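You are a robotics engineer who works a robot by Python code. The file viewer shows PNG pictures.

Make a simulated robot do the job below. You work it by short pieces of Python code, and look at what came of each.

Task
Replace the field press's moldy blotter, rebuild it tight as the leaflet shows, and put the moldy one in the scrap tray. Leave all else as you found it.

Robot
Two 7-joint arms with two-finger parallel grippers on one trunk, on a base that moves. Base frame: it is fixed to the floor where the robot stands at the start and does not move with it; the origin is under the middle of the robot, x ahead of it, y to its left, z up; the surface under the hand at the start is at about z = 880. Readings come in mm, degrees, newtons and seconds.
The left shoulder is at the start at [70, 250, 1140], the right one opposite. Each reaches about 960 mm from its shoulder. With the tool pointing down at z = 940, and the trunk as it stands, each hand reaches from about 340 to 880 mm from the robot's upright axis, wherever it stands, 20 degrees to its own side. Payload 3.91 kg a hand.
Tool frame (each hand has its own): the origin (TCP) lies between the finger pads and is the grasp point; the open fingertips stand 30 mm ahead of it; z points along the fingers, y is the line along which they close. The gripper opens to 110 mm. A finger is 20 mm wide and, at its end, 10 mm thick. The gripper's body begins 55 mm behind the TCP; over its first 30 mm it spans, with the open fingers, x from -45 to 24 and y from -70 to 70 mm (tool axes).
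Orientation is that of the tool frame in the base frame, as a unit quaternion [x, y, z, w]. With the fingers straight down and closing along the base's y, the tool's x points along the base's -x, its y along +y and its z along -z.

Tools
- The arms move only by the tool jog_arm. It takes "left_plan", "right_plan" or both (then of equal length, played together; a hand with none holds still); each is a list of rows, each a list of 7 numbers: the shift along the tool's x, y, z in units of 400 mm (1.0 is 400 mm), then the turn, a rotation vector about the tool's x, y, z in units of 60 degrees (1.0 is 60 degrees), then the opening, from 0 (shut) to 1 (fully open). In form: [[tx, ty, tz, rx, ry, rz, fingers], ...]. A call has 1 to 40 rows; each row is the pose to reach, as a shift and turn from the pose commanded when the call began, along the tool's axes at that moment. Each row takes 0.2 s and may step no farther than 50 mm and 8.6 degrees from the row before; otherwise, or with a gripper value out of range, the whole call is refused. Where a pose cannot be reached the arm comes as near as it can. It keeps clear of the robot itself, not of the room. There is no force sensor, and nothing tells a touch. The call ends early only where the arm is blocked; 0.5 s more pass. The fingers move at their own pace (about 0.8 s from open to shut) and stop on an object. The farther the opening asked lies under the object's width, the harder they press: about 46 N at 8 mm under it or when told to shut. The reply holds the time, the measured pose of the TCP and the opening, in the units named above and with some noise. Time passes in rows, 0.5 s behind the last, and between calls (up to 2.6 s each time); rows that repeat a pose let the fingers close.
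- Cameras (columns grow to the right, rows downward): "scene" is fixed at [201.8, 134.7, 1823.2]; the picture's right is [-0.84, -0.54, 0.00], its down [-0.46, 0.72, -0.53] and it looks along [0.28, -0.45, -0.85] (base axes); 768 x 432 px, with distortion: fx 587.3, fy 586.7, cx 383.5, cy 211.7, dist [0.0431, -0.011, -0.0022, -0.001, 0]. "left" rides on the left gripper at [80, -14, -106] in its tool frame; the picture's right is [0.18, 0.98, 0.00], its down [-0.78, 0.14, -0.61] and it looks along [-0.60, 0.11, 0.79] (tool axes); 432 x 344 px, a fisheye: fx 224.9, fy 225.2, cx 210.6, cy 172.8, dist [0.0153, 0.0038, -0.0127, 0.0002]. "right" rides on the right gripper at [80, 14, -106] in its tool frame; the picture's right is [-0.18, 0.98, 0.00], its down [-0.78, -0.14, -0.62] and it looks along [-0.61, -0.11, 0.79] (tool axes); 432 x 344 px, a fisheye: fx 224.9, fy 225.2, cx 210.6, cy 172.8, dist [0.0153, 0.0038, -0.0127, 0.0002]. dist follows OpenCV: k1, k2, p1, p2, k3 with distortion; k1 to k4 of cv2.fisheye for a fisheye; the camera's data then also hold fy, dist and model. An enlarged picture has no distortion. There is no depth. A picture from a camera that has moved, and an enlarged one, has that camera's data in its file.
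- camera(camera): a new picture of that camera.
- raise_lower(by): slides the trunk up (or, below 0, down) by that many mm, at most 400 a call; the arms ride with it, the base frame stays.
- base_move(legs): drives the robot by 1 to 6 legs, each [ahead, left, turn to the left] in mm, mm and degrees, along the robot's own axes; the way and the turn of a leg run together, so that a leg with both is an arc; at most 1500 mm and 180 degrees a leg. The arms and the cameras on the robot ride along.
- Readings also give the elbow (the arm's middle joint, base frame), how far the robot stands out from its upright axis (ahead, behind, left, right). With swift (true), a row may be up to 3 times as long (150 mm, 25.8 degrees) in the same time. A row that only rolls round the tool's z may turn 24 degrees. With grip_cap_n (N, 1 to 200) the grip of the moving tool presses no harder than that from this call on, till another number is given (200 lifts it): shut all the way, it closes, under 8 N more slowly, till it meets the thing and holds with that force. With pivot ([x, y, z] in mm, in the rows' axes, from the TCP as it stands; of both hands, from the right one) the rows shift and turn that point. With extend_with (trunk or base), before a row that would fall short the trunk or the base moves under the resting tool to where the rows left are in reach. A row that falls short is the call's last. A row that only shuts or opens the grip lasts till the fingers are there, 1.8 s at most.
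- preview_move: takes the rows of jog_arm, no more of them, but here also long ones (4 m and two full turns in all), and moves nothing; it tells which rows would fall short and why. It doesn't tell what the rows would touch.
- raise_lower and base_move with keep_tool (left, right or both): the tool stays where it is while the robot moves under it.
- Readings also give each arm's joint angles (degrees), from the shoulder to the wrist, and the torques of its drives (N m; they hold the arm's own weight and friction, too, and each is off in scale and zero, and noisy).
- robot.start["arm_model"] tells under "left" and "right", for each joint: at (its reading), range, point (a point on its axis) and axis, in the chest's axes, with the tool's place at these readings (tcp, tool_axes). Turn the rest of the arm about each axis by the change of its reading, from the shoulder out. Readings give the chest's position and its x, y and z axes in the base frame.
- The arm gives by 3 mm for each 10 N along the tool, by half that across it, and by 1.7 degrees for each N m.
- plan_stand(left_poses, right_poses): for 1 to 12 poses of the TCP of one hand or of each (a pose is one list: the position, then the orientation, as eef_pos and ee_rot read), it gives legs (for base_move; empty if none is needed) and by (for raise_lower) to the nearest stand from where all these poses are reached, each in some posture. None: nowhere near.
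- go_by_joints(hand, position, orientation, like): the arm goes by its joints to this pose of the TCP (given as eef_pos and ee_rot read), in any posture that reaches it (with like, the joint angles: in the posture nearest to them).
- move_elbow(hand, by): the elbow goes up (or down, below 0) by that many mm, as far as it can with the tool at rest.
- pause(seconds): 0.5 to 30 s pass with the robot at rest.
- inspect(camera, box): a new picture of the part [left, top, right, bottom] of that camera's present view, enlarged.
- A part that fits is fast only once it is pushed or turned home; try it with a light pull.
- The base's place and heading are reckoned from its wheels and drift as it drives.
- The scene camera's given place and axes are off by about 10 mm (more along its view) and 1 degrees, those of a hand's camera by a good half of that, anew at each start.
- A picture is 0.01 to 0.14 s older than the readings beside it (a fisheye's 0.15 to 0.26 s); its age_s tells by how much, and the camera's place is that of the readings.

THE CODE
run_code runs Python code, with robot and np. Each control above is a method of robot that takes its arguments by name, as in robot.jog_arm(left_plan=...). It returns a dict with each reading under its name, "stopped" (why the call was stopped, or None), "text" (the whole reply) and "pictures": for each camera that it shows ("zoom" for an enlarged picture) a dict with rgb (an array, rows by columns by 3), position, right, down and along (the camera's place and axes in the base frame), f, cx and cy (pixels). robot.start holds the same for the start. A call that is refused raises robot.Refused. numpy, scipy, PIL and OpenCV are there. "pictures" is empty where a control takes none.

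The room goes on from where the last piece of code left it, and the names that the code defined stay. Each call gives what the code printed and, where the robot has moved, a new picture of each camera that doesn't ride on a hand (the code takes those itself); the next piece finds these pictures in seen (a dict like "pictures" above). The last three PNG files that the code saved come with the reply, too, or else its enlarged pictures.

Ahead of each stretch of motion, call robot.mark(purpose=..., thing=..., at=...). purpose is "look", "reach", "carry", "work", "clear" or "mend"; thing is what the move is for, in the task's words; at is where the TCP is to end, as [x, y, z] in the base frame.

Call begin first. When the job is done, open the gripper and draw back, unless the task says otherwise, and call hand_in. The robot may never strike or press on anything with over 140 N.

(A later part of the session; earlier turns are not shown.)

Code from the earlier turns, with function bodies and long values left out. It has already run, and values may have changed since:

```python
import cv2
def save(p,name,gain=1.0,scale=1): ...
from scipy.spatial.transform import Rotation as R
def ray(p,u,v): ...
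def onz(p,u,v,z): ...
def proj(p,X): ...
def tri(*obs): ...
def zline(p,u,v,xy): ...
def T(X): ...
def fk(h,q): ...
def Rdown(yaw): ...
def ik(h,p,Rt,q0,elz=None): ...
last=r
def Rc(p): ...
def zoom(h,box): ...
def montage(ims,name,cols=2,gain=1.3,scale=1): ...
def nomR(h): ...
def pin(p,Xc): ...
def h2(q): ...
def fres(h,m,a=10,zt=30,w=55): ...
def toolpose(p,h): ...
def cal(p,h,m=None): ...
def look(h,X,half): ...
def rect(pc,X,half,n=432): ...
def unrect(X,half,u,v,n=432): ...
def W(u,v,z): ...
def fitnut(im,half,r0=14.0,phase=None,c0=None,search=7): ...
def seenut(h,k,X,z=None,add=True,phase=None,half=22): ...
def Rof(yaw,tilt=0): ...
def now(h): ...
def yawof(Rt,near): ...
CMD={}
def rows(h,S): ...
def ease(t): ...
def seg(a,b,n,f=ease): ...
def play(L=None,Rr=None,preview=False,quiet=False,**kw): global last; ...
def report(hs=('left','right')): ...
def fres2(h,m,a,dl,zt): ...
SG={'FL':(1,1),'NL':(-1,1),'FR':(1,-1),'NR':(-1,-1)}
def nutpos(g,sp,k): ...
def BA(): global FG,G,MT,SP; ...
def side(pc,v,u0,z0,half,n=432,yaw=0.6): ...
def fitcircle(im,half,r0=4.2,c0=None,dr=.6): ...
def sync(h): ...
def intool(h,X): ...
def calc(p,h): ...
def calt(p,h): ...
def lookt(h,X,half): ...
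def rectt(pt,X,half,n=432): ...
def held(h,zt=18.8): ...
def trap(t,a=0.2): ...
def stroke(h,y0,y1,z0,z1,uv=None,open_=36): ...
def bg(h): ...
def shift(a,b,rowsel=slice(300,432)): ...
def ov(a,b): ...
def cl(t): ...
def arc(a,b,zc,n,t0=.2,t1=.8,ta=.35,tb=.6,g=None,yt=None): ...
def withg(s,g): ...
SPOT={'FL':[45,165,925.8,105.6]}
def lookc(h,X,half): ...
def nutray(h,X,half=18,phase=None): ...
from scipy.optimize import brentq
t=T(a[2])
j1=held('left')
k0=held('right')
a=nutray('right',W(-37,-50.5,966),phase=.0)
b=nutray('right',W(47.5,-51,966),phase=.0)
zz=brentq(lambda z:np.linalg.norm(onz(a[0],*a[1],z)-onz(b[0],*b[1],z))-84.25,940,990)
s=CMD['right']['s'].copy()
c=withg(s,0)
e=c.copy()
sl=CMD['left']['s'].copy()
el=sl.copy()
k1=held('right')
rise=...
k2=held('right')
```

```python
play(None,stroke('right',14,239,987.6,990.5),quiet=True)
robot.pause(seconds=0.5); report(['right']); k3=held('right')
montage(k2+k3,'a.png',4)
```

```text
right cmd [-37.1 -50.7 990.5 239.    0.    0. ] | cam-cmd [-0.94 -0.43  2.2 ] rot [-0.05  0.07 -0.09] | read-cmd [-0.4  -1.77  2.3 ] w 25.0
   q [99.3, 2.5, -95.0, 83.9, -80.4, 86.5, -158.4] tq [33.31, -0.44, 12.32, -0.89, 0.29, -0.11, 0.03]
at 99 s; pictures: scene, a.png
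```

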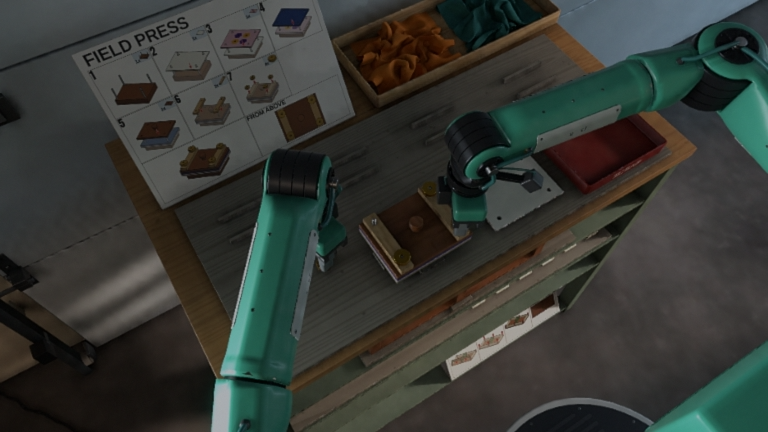

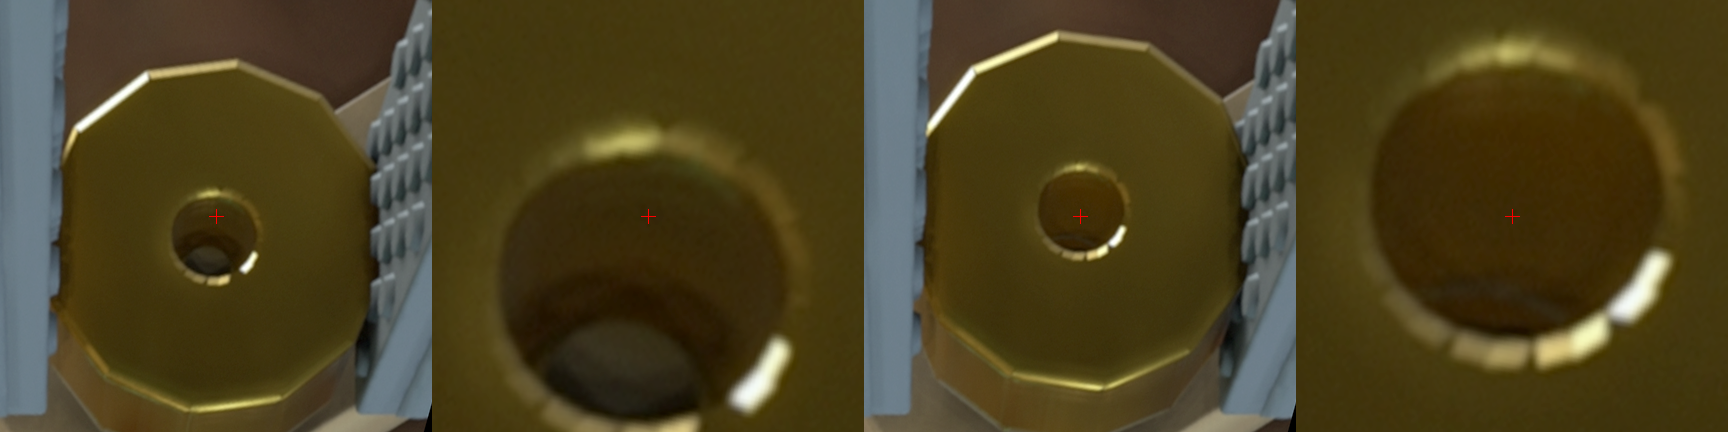

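```python
SPOT['NR']=[100,-130,924.8,239]
Rr=arc(CMD['right']['s'],[100,-130,924.8,239,0,0],1016,20,t0=.2,t1=.72,ta=.25,tb=.58)
L=arc(CMD['left']['s'],[-39,62,1015,-217.1,0,44],1020,20,t0=.15,t1=.9,yt=(0,.95))
robot.mark(purpose='carry',thing='nut of the field press',at=W(100,-130,924.8).tolist())
play(L,Rr,swift=True); robot.pause(seconds=0.5)
a=nutray('left',W(-39,62,967),phase=.5); b=nutray('left',W(46,-53,967),phase=.5)
zz=brentq(lambda z:np.linalg.norm(onz(a[0],*a[1],z)-onz(b[0],*b[1],z))-np.hypot(*SP),940,990)
print(T(a[2]),T(b[2]),a[3],b[3],zz,T(onz(a[0],*a[1],zz)),T(onz(b[0],*b[1],zz)))
k4=held('right')
montage([a[5],b[5],k4[0],robot.camera(camera='left')['pictures']['left']['rgb']],'a.png',4)
```

```text
left cmd [ -39.    62.  1015.  -217.1    0.    44. ] | cam-cmd [28.74 57.21  3.54] rot [   0.1    -0.18 -129.2 ] | read-cmd [27.74 57.97  4.  ] w 42.0
   q [91.8, 53.0, -80.7, 103.8, -86.7, 100.0, -36.9] tq [20.89, -0.11, 9.12, -1.62, -0.25, 0.0, 0.18]
right cmd [ 100.  -130.   924.8  239.     0.     0. ] | cam-cmd [-50.83  27.02  92.88] rot [ 0.27 -0.16 -0.1 ] | read-cmd [-49.32  26.51  93.4 ] w 25.0
   q [92.8, 5.2, -82.2, 72.2, -90.3, 98.2, -172.0] tq [36.82, -0.28, 11.73, 0.42, 0.12, 0.03, 0.01]
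[-21.94  81.18 967.  ] [ 63.72 -35.81 967.  ] 13.765972730655587 14.57987898823232 968.5317180088288 [-22.78  81.32 968.53] [ 62.02 -34.52 968.53]
at 102 s; pictures: scene, a.png
```

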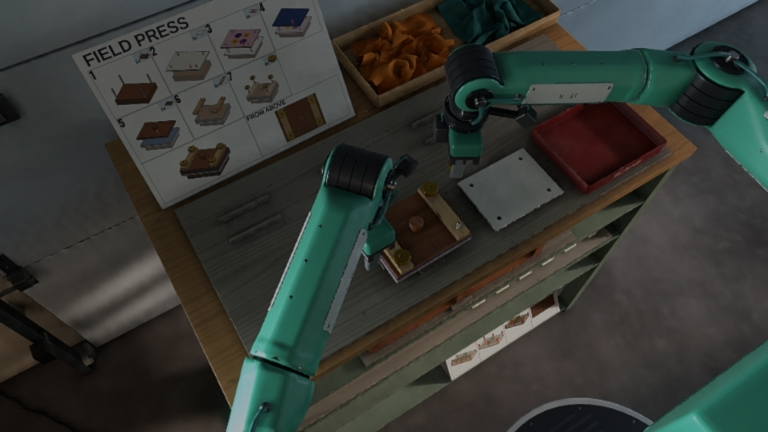

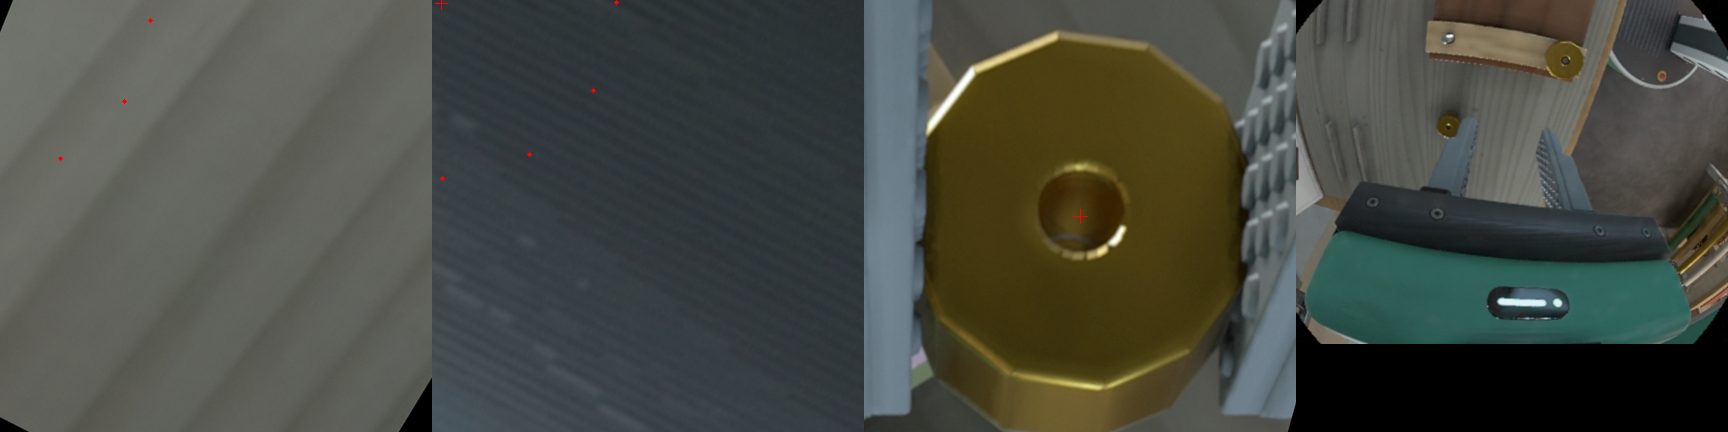

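```python
print(last['text']); print(last['stopped'], [k for k in last.keys()])
for i in range(9,13): print(i+1,L[i],Rr[i])
for h in ('left','right'):
    P,Rt=now(h); Rq=R.from_quat(last[h+'_ee_rot']).as_matrix(); near=-90 if h=='left' else 239
    print(h,T(P),yawof(Rt,near),T(last[h+'_eef_pos']),yawof(Rq,near))
```

```text
time_s: 101.8
left_eef_pos: [457.3, -181.3, 1019.0]
left_ee_rot: [-0.554, 0.833, -0.002, 0.001]
left_gripper_width: 42.0
left_joint angles: [91.8, 53.0, -80.7, 103.8, -86.7, 100.0, -36.9]
left_joint torques: [20.89, -0.11, 9.12, -1.62, -0.25, 0.0, 0.18]
left_elbow: [343.4, 167.2, 1146.5]
right_eef_pos: [420.2, -410.2, 1018.2]
right_ee_rot: [-0.296, 0.955, -0.001, 0.002]
right_gripper_width: 25.0
right_joint angles: [92.8, 5.2, -82.2, 72.2, -90.3, 98.2, -172.0]
right_joint torques: [36.82, -0.28, 11.73, 0.42, 0.12, 0.03, 0.01]
right_elbow: [129.6, -643.1, 1156.8]
right hand out of reach, approached as far as the arm can: row 11 (row 11: joint 7 at its end (1 is at the shoulder); short by 18.0 mm and 0.0 degrees)
left joints allow a turn about the tool's z of: [130.0, -210.0]
right joints allow a turn about the tool's z of: [340.0, 0.0]
trunk travel left (down, up): [-576.0, 364.0]
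robot x, y, heading: [-184.3, -204.5, -24.5]
stands out: [696.0, 290.0, 636.0, 339.0]
chest position: [-180.2, -204.7, 1133.6]
chest axes: [[0.9095, -0.4157, -0.0046], [0.4157, 0.9095, -0.0013], [0.0048, -0.0007, 1.0]]
None ['stopped', 'text', 'time_s', 'left_eef_pos', 'left_ee_rot', 'left_gripper_width', 'left_joint angles', 'left_joint torques', 'left_elbow', 'right_eef_pos', 'right_ee_rot', 'right_gripper_width', 'right_joint angles', 'right_joint torques', 'right_elbow', 'right hand out of reach, approached as far as the arm can', "left joints allow a turn about the tool's z of", "right joints allow a turn about the tool's z of", 'trunk travel left (down, up)', 'robot x, y, heading', 'stands out', 'chest position', 'chest axes', 'pictures']
10 [  -6.55  129.64 1020.    -66.37    0.     41.8 ] [  47.14  -99.43 1016.    239.      0.      0.  ]
11 [ -12.45  117.36 1020.    -87.6     0.     42.2 ] [  65.62 -110.12 1016.    239.      0.      0.  ]
12 [ -18.23  105.3  1020.   -108.83    0.     42.59] [  81.47 -119.28 1015.4   239.      0.      0.  ]
13 [ -23.7    93.89 1019.79 -130.06    0.     42.96] [  93.22 -126.08 1009.24  239.      0.      0.  ]
left [ -10.51  119.32 1018.63] -87.84104884028275 [ -11.26  119.97 1019.  ] -88.04701160183781
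right [  48.86 -102.76 1017.9 ] 239.09976839789994 [  50.68 -103.49 1018.2 ] 239.1416850757554
at 102 s; pictures: none, as the robot has not moved
```

```python
def setcmd(h,s): CMD[h]['s']=np.array(s,float); CMD[h]['R']=Rof(s[3],s[4])
setcmd('left',L[10]); setcmd('right',[50.4,-101.6,1016,239,0,0])
def play(L=None,Rr=None,preview=False,quiet=False,**kw):
    global last
    pl_={h:list(S) for h,S in (('left',L),('right',Rr)) if S is not None}
    n=max(len(S) for S in pl_.values())
    for S in pl_.values(): S+= [S[-1]]*(n-len(S))
    args={h+'_plan':rows(h,S) for h,S in pl_.items()}
    r=robot.preview_move(**args)
    if preview: print(r['text']); return r
    if 'every row is in reach' not in r['text']: raise RuntimeError('preview: '+r['text'])
    r=robot.jog_arm(**args,**kw); last=r
    for h,S in pl_.items(): setcmd(h,S[-1])
    odd=[k for k in r if 'reach' in k or 'block' in k or 'short' in k]
    if r['stopped'] or odd:
        global PLAN; PLAN=pl_
        print(r['text']); raise RuntimeError('ended early: %s %s'%(r['stopped'],odd))
    if not quiet: report(pl_.keys())
    return r
def report(hs=('left','right')):
    for h in hs:
        P,Rt=now(h); s=CMD[h]['s']; Rq=R.from_quat(last[h+'_ee_rot']).as_matrix()
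        e=lambda M: np.degrees(R.from_matrix(CMD[h]['R'].T@M).as_rotvec())
        print(h,'cmd',s,'| cam',T(P)-s[:3],e(Rt),'| read',T(last[h+'_eef_pos'])-s[:3],e(Rq),'w',last[h+'_gripper_width'])
        print('   q',last[h+'_joint angles'],'tq',last[h+'_joint torques'],'t',last['time_s'],'chest',last['chest position'][2])
robot.mark(purpose='carry',thing='nut of the field press',at=W(100,-130,924.8).tolist())
Rr=seg(CMD['right']['s'],[100,-130,975,149,0,0],10)
for i,s in enumerate(Rr): s[3]=239-90*ease(cl((i+1)/8)); s[2]=1016-41*ease(cl((i+1-3)/7))
L=seg(CMD['left']['s'],[-39,62,1015,-217.1,0,44],10)
play(L,Rr,swift=True); robot.pause(seconds=0.5)
a=nutray('left',W(-39,62,967),phase=.5); b=nutray('left',W(46,-53,967),phase=.5)
zz=brentq(lambda z:np.linalg.norm(onz(a[0],*a[1],z)-onz(b[0],*b[1],z))-np.hypot(*SP),940,990)
print(T(a[2]),T(b[2]),a[3],b[3],zz,T(onz(a[0],*a[1],zz)),T(onz(b[0],*b[1],zz)))
montage([a[5],b[5],robot.camera(camera='right')['pictures']['right']['rgb'],robot.camera(camera='left')['pictures']['left']['rgb']],'a.png',4)
```

```text
left cmd [ -39.    62.  1015.  -217.1    0.    44. ] | cam [ 1.58  0.03 -1.05] [-0.01 -0.32  0.36] | read [0.46 2.17 0.  ] [-0.02 -0.26  0.46] w 43.1
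   q [90.6, 48.9, -79.0, 109.2, -86.2, 100.4, -157.0] tq [21.15, 0.27, 9.3, -1.71, -0.19, 0.03, 0.16] t 104.8 chest 1131.1
right cmd [ 100. -130.  975.  149.    0.    0.] | cam [-1.47 -1.68 -0.16] [ 0.13 -0.43  0.05] | read [-0.12 -1.72  2.4 ] [ 0.14 -0.46 -0.01] w 25.0
   q [90.9, 5.5, -85.2, 64.2, -91.9, 94.7, -90.3] tq [37.94, 0.02, 11.15, 0.65, -0.02, -0.03, 0.03] t 104.8 chest 1131.1
[-40.8  60.7 967. ] [ 63.97 -34.19 967.  ] 13.957670328939386 14.347524055736994 964.5982488377954 [-39.78  60.16 964.6 ] [ 66.63 -36.2  964.6 ]
at 105 s; pictures: scene, a.png
```

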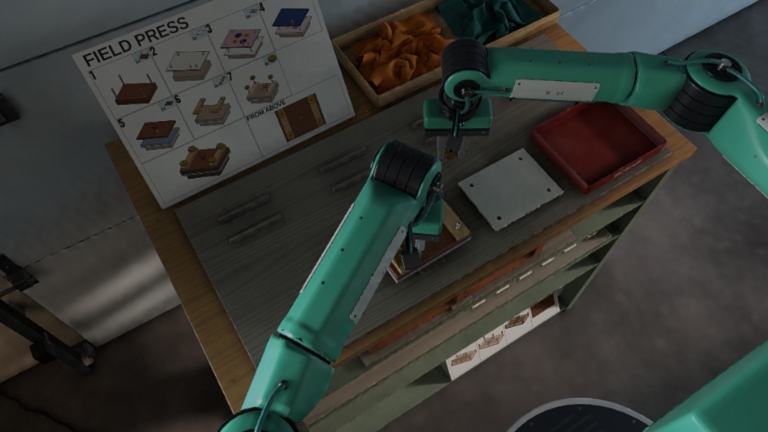

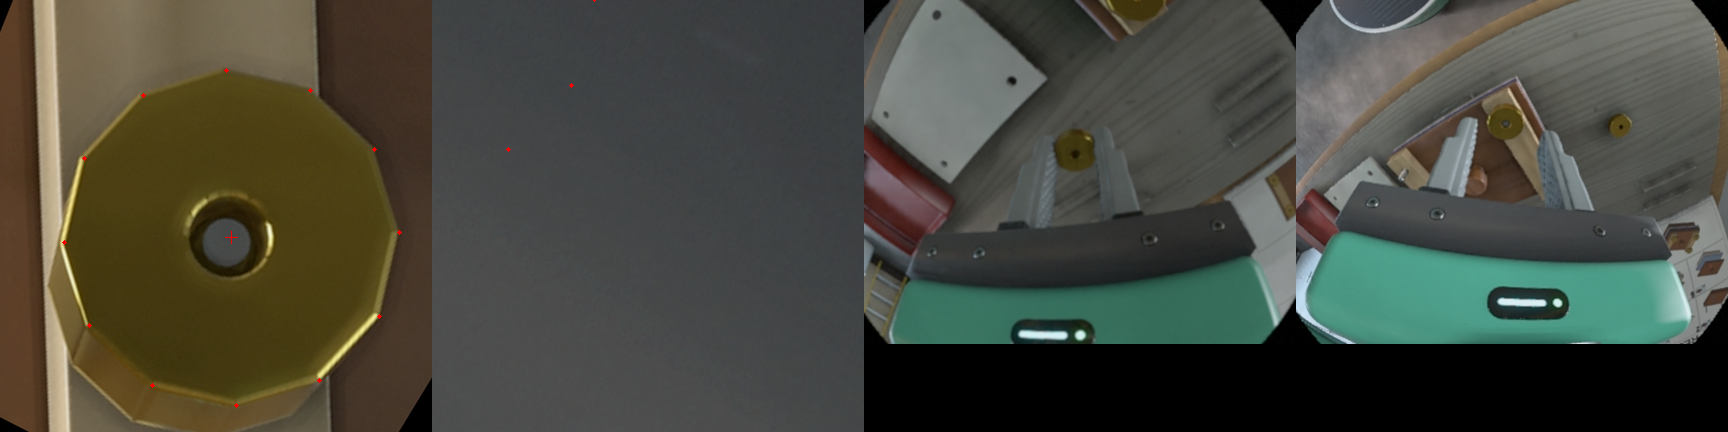

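```python
SPOT['NR']=[100,-130,925.2,149]
Rr=seg(CMD['right']['s'],[100,-130,925.2,149,0,0],7); Rr+=[Rr[-1],withg(Rr[-1],40),withg(Rr[-1],40)]
L=seg(CMD['left']['s'],[-40.3,61.2,986,-217.1,0,38],9)
robot.mark(purpose='carry',thing='nut of the field press',at=W(100,-130,925.2).tolist())
play(L,Rr); robot.pause(seconds=0.5)
montage(held('left')+held('right'),'a.png',4)
```

```text
left cmd [ -40.3   61.2  986.  -217.1    0.    38. ] | cam [ 1.58  0.87 -1.33] [ 0.27 -0.24  0.14] | read [0.38 0.46 0.2 ] [ 0.26 -0.02  0.3 ] w 37.7
   q [87.9, 49.3, -80.0, 110.1, -88.5, 98.1, -156.8] tq [21.49, 0.55, 9.04, -0.77, -0.23, 0.12, 0.16] t 107.6 chest 1131.1
right cmd [ 100.  -130.   925.2  149.     0.    40. ] | cam [-0.49 -1.4   1.11] [ 0.22 -0.33  0.1 ] | read [-1.   -1.24  2.4 ] [ 0.2  -0.36 -0.01] w 40.0
   q [87.4, 5.6, -87.2, 64.3, -94.0, 91.2, -90.4] tq [38.64, -1.04, 10.98, 0.73, 0.05, 0.01, 0.02] t 107.6 chest 1131.1
at 108 s; pictures: scene, a.png
```

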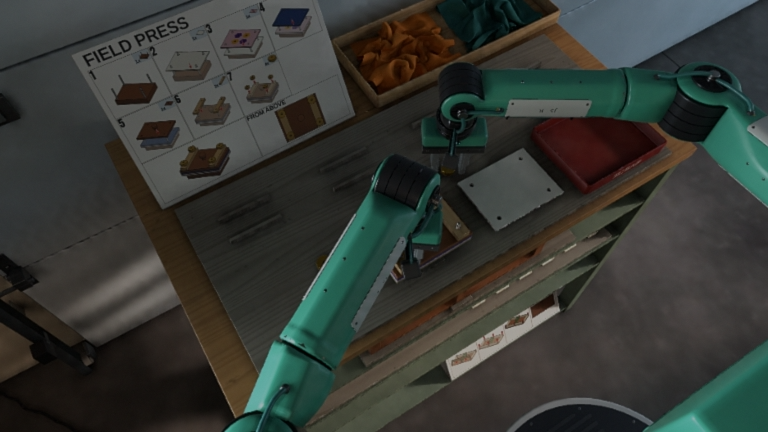

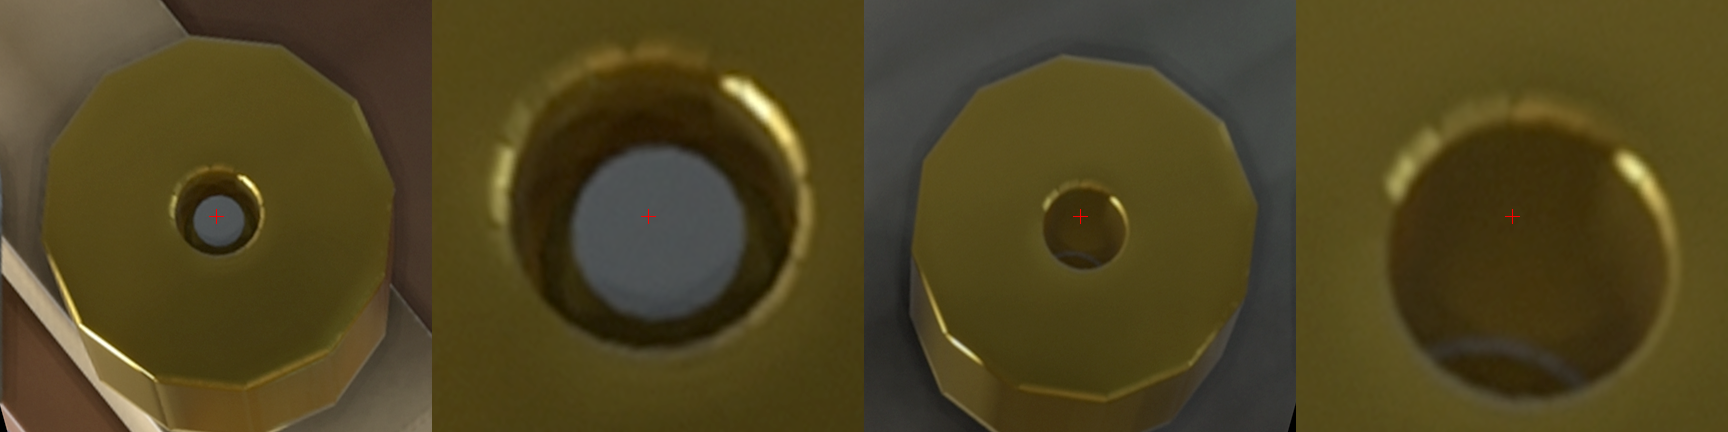

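```python
s=CMD['left']['s'].copy(); c=withg(s,0)
robot.mark(purpose='work',thing='nut of the field press (unscrew)',at=W(*c[:3]).tolist())
e=c.copy(); e[3]=97.9; e[2]=986.9
sr=CMD['right']['s'].copy(); er=sr.copy(); er[:3]=[90,-165,1022]
play([c]*4+seg(c,e,17,trap),arc(sr,er,1022,12,t0=.3,t1=1,ta=.8,tb=.9),quiet=True)
rise=.875
for i in range(3):
    play(stroke('left',-217.1,97.9,986+rise,986.9+rise),quiet=True); rise+=.875
    print(last['left_gripper_width'],last['left_joint angles'],last['left_joint torques'],last['time_s'])
m1=held('left')
play(stroke('left',-127.1,100,986+rise,989+rise),quiet=True)
robot.pause(seconds=0.5); report()
montage(m1+held('left'),'a.png',4)
```

```text
26.7 [89.1, 49.4, -81.5, 110.1, -88.1, 97.3, 158.3] [21.02, 0.49, 8.93, -0.39, 0.07, 0.34, 0.11] 120.8
26.7 [88.9, 49.2, -81.3, 109.9, -88.2, 97.6, 158.6] [20.63, -0.25, 9.39, -0.99, -0.2, -0.39, 0.1] 129.2
26.7 [89.3, 49.2, -81.6, 110.0, -87.9, 97.7, 158.4] [20.77, -0.71, 8.97, -0.51, -0.04, -0.4, 0.13] 137.7
left cmd [-40.3  61.2 992.5 100.    0.    0. ] | cam [ 0.56  1.52 -0.52] [-0.11 -0.18 -0.03] | read [0.48 3.59 0.8 ] [-0.02 -0.16  0.  ] w 26.7
   q [89.3, 49.5, -81.6, 110.2, -87.9, 97.3, 160.6] tq [22.09, 1.25, 9.31, -0.78, -0.2, 0.26, 0.16] t 144.6 chest 1136.5
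right cmd [  90. -165. 1022.  149.    0.   40.] | cam [-1.97 -0.37  2.88] [ 0.2  -0.38  0.1 ] | read [-1.85 -1.28  2.2 ] [ 0.25 -0.26 -0.16] w 40.0
   q [93.0, 10.6, -82.1, 69.9, -90.7, 99.0, -89.5] tq [37.44, -0.44, 11.23, 0.33, 0.06, 0.02, 0.01] t 144.6 chest 1136.5
at 145 s; pictures: scene, a.png
```

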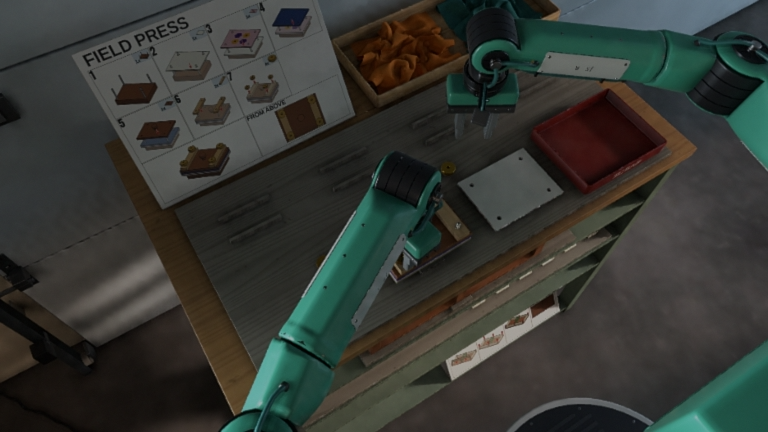

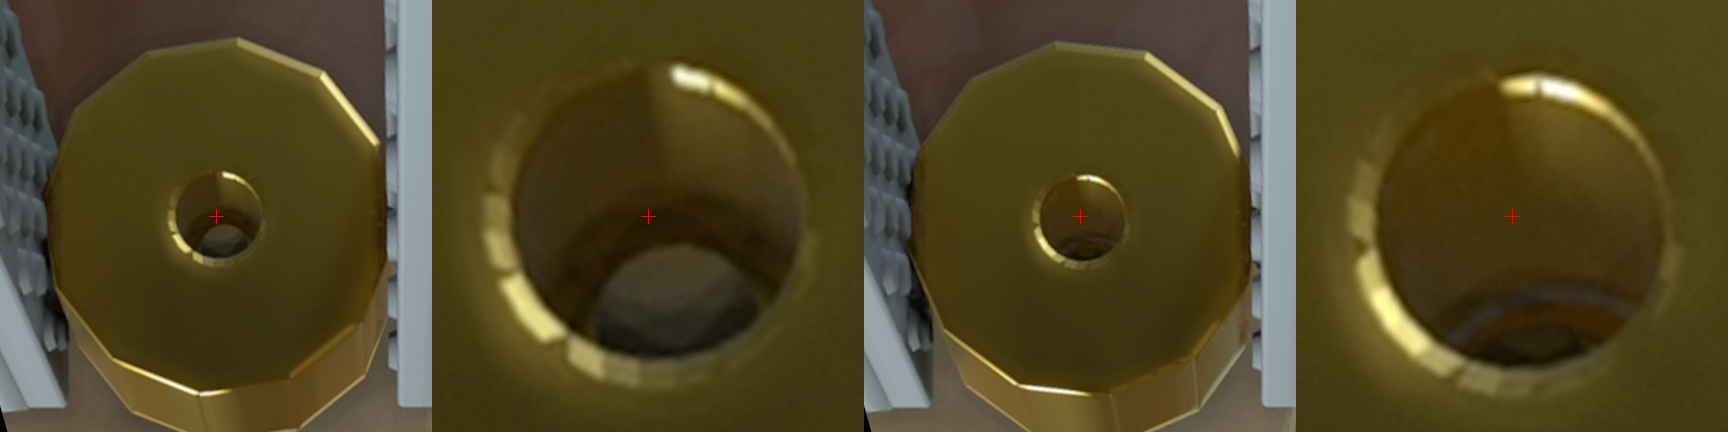

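```python
SPOT['NL']=[-35,165,926,100]
L=arc(CMD['left']['s'],[-35,165,926,100,0,0],1016,17,t0=.22,t1=.7,ta=.27,tb=.52); L+=[L[-1],withg(L[-1],40),withg(L[-1],40)]
Rr=arc(CMD['right']['s'],[47,-51,1012,-85,0,44],1022,18,t0=.25,t1=.95,yt=(0,.9),tb=.5)
robot.mark(purpose='carry',thing='nut of the field press',at=W(-35,165,926).tolist())
play(L,Rr,swift=True); robot.pause(seconds=0.5)
a=nutray('right',W(47,-51,964.5),phase=.2); print(T(a[2]),a[3])
montage([a[5]]+held('left')+[robot.camera(camera='right')['pictures']['right']['rgb']],'a.png',4)
```

```text
left cmd [-35. 165. 926. 100.   0.  40.] | cam [ 1.18  1.73 -1.31] [ 0.03 -0.14 -0.16] | read [ 1.67  2.94 -0.2 ] [ 0.14 -0.18  0.09] w 40.7
   q [83.8, 61.0, -84.3, 107.9, -92.9, 90.9, 146.5] tq [19.62, 1.73, 9.02, -0.56, -0.3, 0.09, 0.09] t 149.3 chest 1132.9
right cmd [  47.  -51. 1012.  -85.    0.   44.] | cam [-0.75 -1.26  1.08] [-0.12  0.14  0.34] | read [-0.93 -1.78  2.4 ] [-0.09 -0.07  0.09] w 44.0
   q [93.0, -1.8, -82.6, 65.4, -90.5, 97.9, 152.6] tq [36.91, -0.52, 11.12, 0.44, -0.01, 0.05, 0.02] t 149.3 chest 1132.9
[ 48.58 -48.5  964.5 ] 13.942184612285793
at 150 s; pictures: scene, a.png
```

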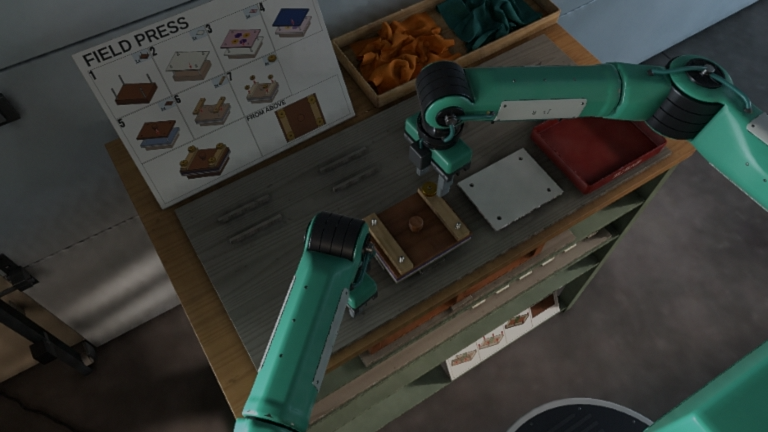

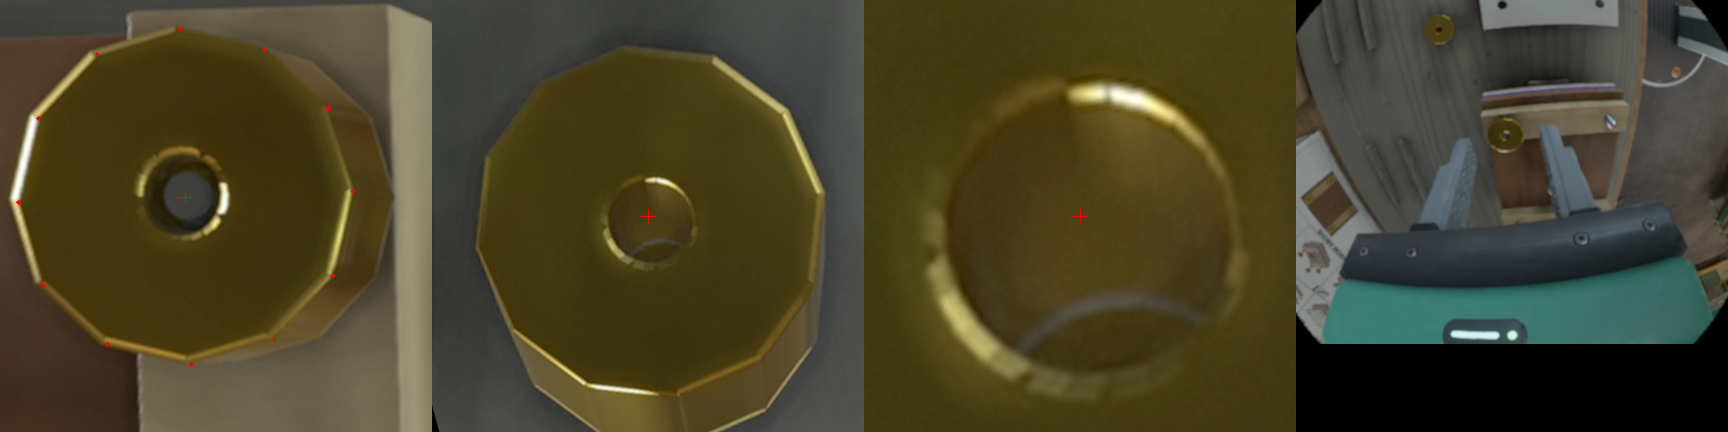

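```python
robot.mark(purpose='reach',thing='nut of the field press',at=W(48.5,-48.6,983.3).tolist())
sl=CMD['left']['s'].copy(); el=sl.copy(); el[:4]=[-10,175,1005,90]
play(arc(sl,el,1005,8,t0=.35,t1=1,ta=.9,tb=.95),seg(CMD['right']['s'],[48.5,-48.6,983.3,-85,0,38],6)); robot.pause(seconds=.5)
n0=held('right')
montage(n0+[robot.camera(camera='left')['pictures']['left']['rgb']],'a.png',3)
```

```text
left cmd [ -10.  175. 1005.   90.    0.   40.] | cam [ 1.3   1.   -0.46] [-0.16 -0.    0.23] | read [1.59 2.2  0.7 ] [-0.38  0.17  0.3 ] w 40.7
   q [90.0, 58.4, -80.2, 102.1, -88.4, 99.4, 133.4] tq [19.87, 0.3, 9.03, -1.13, -0.34, -0.04, 0.07] t 152.2 chest 1132.9
right cmd [ 48.5 -48.6 983.3 -85.    0.   38. ] | cam [-1.06 -3.05  1.67] [-0.07 -0.07  0.29] | read [-0.62 -3.57  2.4 ] [ 0.07 -0.09  0.09] w 38.5
   q [90.8, -1.8, -83.9, 65.6, -91.9, 95.6, 152.6] tq [36.74, -0.95, 11.16, 0.51, 0.01, 0.01, 0.02] t 152.2 chest 1132.9
at 153 s; pictures: scene, a.png
```

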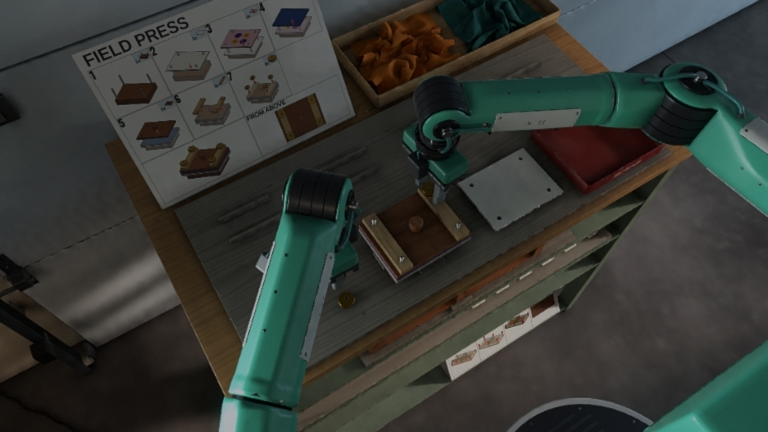

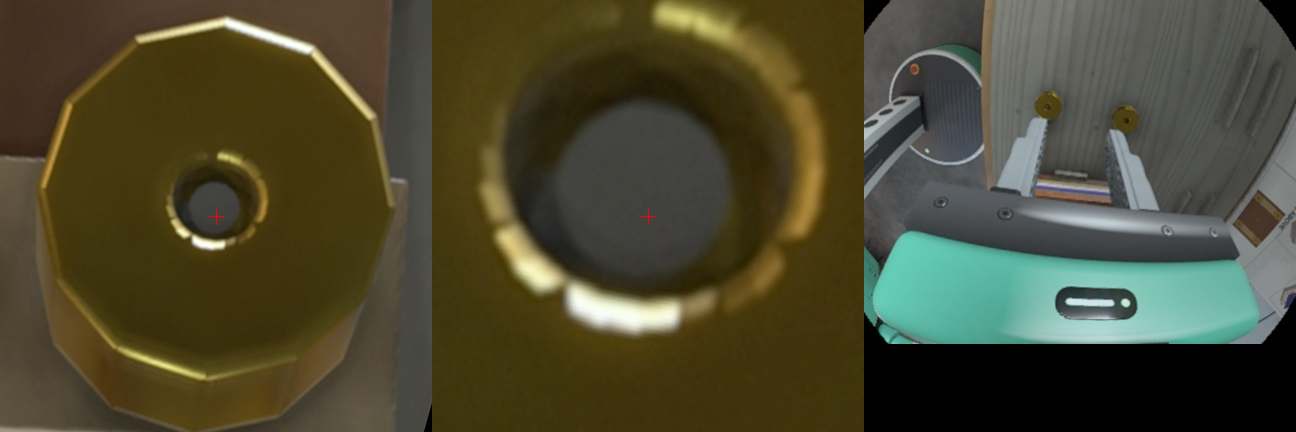

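```python
s=CMD['right']['s'].copy(); s[1]+=1.0; c=withg(s,0)
robot.mark(purpose='work',thing='nut of the field press (unscrew)',at=W(*c[:3]).tolist())
e=c.copy(); e[3]=230; e[2]=984.2
play(None,[s,c]+seg(c,e,17,trap),quiet=True)
rise=.875
for i in range(3):
    play(None,stroke('right',-85,230,983.3+rise,984.2+rise,uv=[48.3,-48.4]),quiet=True); rise+=.875
    print(last['right_gripper_width'],last['right_joint angles'],last['right_joint torques'],last['time_s'])
m1=held('right')
play(None,stroke('right',-5,222,983.3+rise,986.5+rise),quiet=True)
robot.pause(seconds=0.5); report()
montage(m1+held('right'),'a.png',4)
```

```text
26.8 [92.1, -1.9, -85.8, 65.4, -90.0, 94.5, -162.5] [36.67, -1.34, 11.39, 0.28, 0.16, -0.15, 0.03] 165.4
26.8 [91.8, -1.7, -85.6, 65.7, -90.4, 94.3, -162.3] [36.19, -0.96, 10.89, 1.5, 0.45, 0.12, 0.02] 173.8
26.8 [92.0, -1.8, -85.9, 65.6, -90.1, 94.3, -162.7] [36.7, -0.5, 11.64, -0.3, -0.05, -0.03, 0.01] 182.2
left cmd [ -10.  175. 1005.   90.    0.   40.] | cam [ 1.41  0.82 -0.56] [-0.16  0.    0.21] | read [1.71 1.92 0.5 ] [-0.38  0.17  0.3 ] w 40.7
   q [90.1, 58.4, -80.5, 102.1, -88.3, 99.2, 133.4] tq [20.4, 1.29, 9.48, -0.89, -0.28, 0.06, 0.12] t 189.1 chest 1134.6
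right cmd [ 48.3 -48.4 990.  222.    0.    0. ] | cam [-1.27  0.06  2.06] [0.38 0.02 0.07] | read [ 0.58 -1.87  1.9 ] [ 0.34  0.05 -0.19] w 26.4
   q [92.6, -2.0, -85.7, 65.3, -89.9, 94.9, -154.6] tq [35.82, -0.55, 11.31, 0.81, 0.25, -0.07, 0.0] t 189.1 chest 1134.6
at 190 s; pictures: scene, a.png
```

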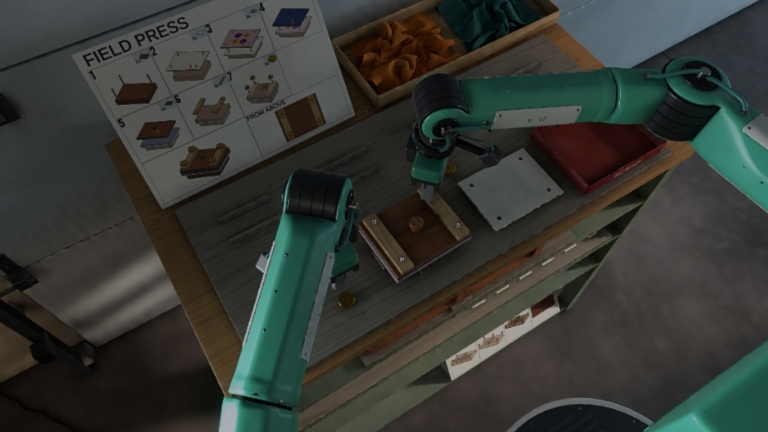

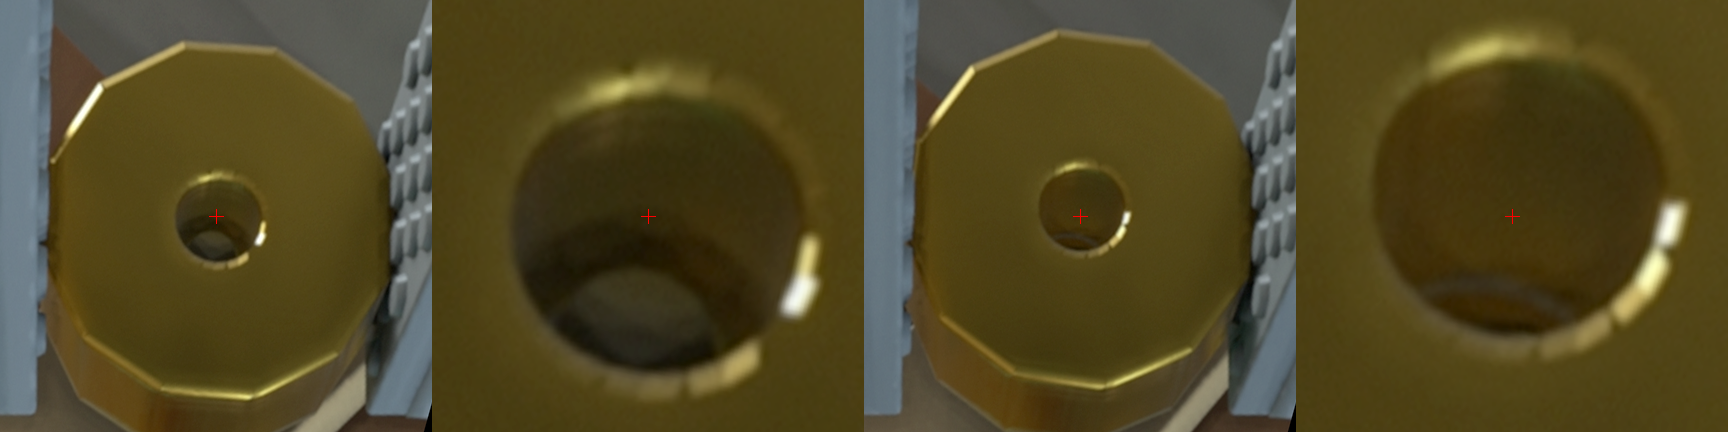

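```python
SPOT['FR']=[100,-185,923.2,-90]
Rr=arc(CMD['right']['s'],[100,-185,923.2,-90,0,0],1014,24,t0=.17,t1=.7,ta=.2,tb=.66,yt=(.12,.82)); Rr+=[Rr[-1],withg(Rr[-1],44)]
robot.mark(purpose='carry',thing='nut of the field press',at=W(100,-185,923.2).tolist())
play(None,Rr,swift=True); robot.pause(seconds=0.5)
save(robot.camera(camera='right')['pictures']['right'],'b.png',1.3,2)
montage(held('right'),'a.png',2)
```

```text
right cmd [ 100.  -185.   923.2  -90.     0.    44. ] | cam [-2.6  -1.42  0.96] [ 0.02 -0.25  0.01] | read [-1.38 -1.89  1.4 ] [ 0.03 -0.25 -0.05] w 44.5
   q [87.8, 13.2, -89.3, 70.5, -92.1, 89.1, 147.4] tq [37.99, -0.82, 11.16, 0.21, 0.04, 0.01, -0.01] t 195.0 chest 1136.4
at 196 s; pictures: scene, b.png, a.png
```

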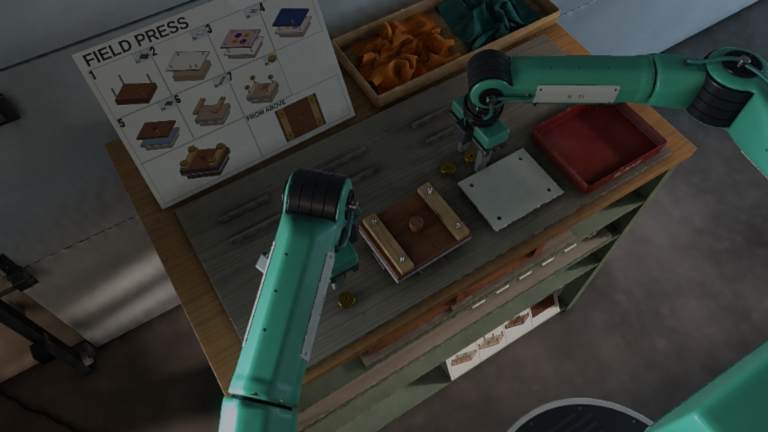

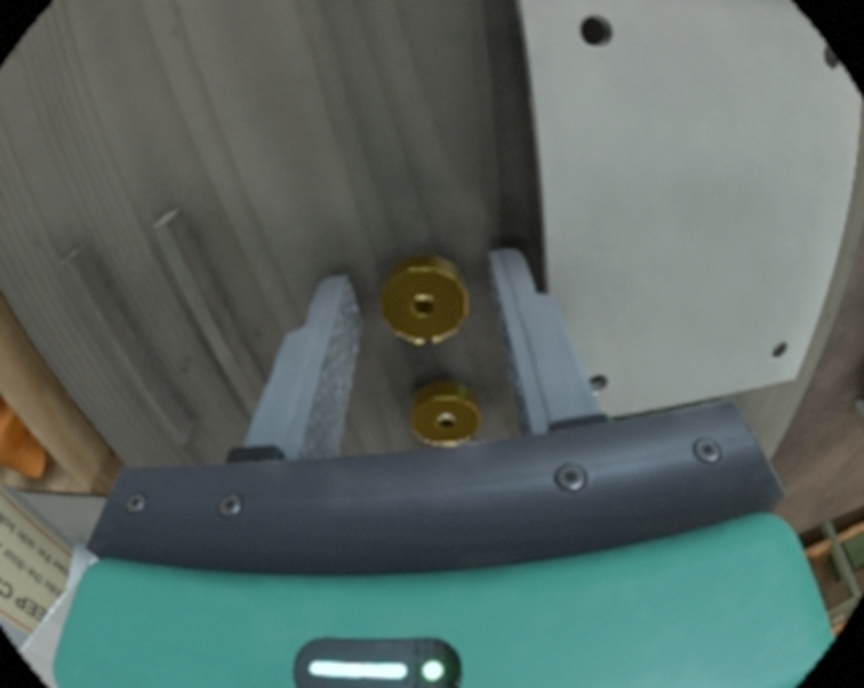

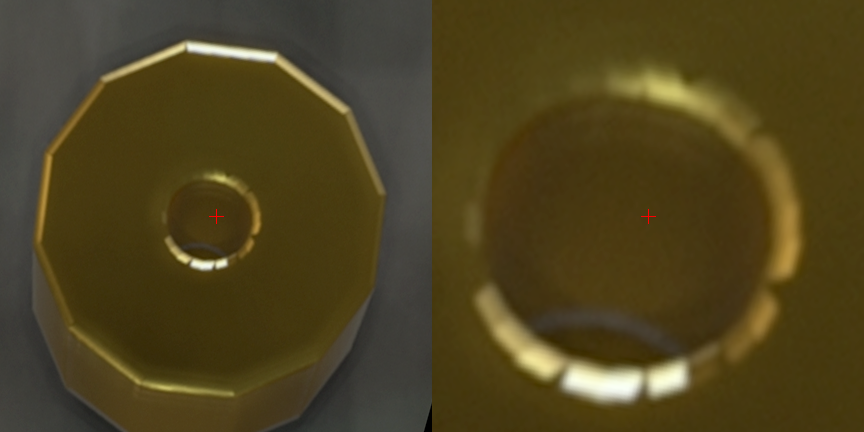

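```python
def grid(im,X,half,step=10):
    n=im.shape[0]; o=im.copy(); t=T(X); mm=2*half/n
    for k in range(int(np.ceil((t[0]-half)/step)),int((t[0]+half)//step)+1):
        y=int(round((t[0]-k*step)/mm+(n-1)/2)); cv2.line(o,(0,y),(8,y),(255,255,0),1); cv2.putText(o,str(k*step),(10,y+4),0,.35,(255,255,0))
    for k in range(int(np.ceil((t[1]-half)/step)),int((t[1]+half)//step)+1):
        x=int(round((t[1]-k*step)/mm+(n-1)/2)); cv2.line(o,(x,0),(x,8),(255,255,0),1); cv2.putText(o,str(k*step),(x-14,20),0,.35,(255,255,0))
    return o
X=W(197,-185,901); pc=lookc('right',X,75); a=grid(rect(pc,X,75,700),X,75,20)
X=W(0,-203,906); pc=calc(robot.camera(camera='right')['pictures']['right'],'right'); b=grid(rect(pc,X,95,700),X,95,20)
montage([a,b],'a.png',2,1.5)
ims=[];HR={}
for k in SG:
    X=W(0+42*SG[k][0],-202+58*SG[k][1],906); pc=lookc('right',X,22)
    if pc is None: continue
    HR[k]=(pc,X); ims.append(rect(pc,X,12))
montage(ims,'b.png',4)
```

```text
at 196 s; pictures: a.png, b.png
```

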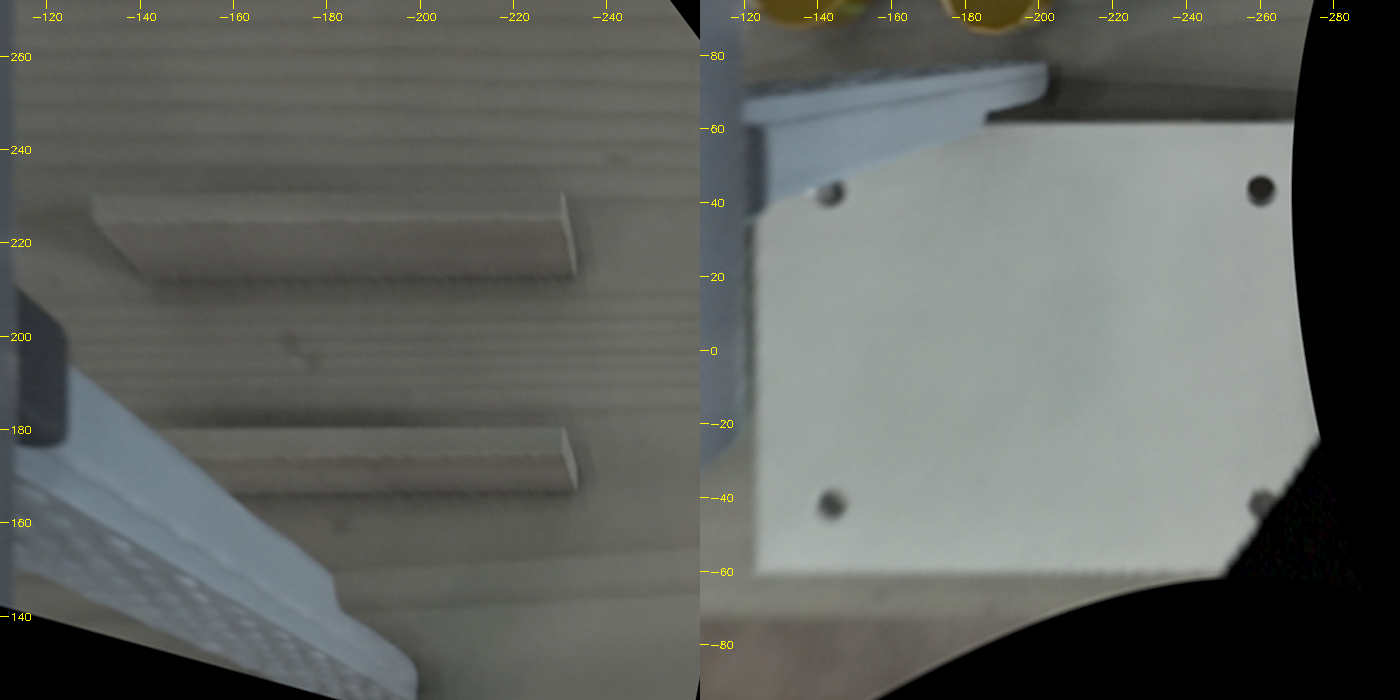

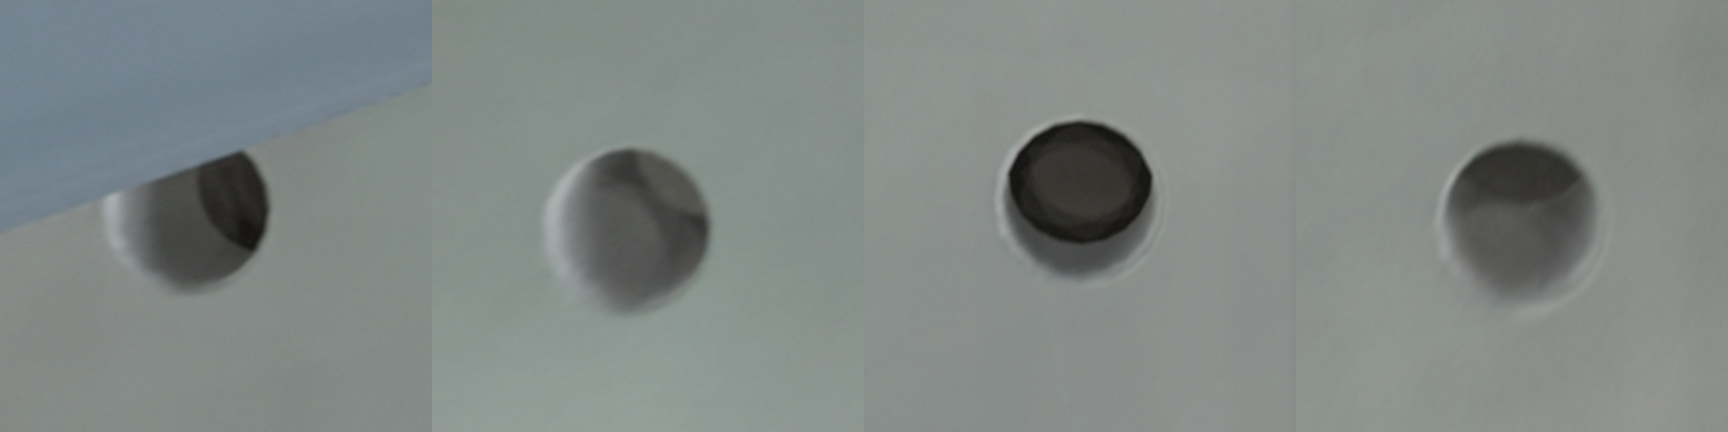

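```python
L=arc(CMD['left']['s'],[1.6,99.7,951.8,90.8,-3,70],1005,14,t0=0,t1=.8,tb=.1)
Rr=arc(CMD['right']['s'],[6.3,-86.8,949.1,-89.2,-3,70],962,14,t0=.2,t1=.9,ta=.3,tb=.55)
robot.mark(purpose='reach',thing='layers above the moldy blotter',at=W(6.3,-86.8,949.1).tolist())
play(L,Rr); robot.pause(seconds=0.5)
montage([robot.camera(camera=h)['pictures'][h] for h in ('left','right')],'a.png',2,1.3,2)
```

```text
left cmd [  1.6  99.7 951.8  90.8  -3.   70. ] | cam [ 1.09  1.72 -0.29] [-0.   -0.12 -0.01] | read [0.78 2.11 1.  ] [ 0.   -0.15  0.18] w 69.4
   q [84.7, 51.4, -81.7, 102.2, -90.7, 92.2, 141.0] tq [22.43, 2.2, 9.64, -0.46, -0.23, -0.02, 0.06] t 198.8 chest 1136.4
right cmd [  6.3 -86.8 949.1 -89.2  -3.   70. ] | cam [-0.73 -1.1   1.46] [-0.05  0.38  0.06] | read [-0.4  -2.61  1.5 ] [-0.06  0.36 -0.13] w 69.8
   q [88.9, 7.5, -87.6, 82.0, -90.9, 89.4, 163.7] tq [35.18, -0.34, 12.35, 0.51, 0.03, -0.02, -0.01] t 198.8 chest 1136.4
at 199 s; pictures: scene, a.png
```

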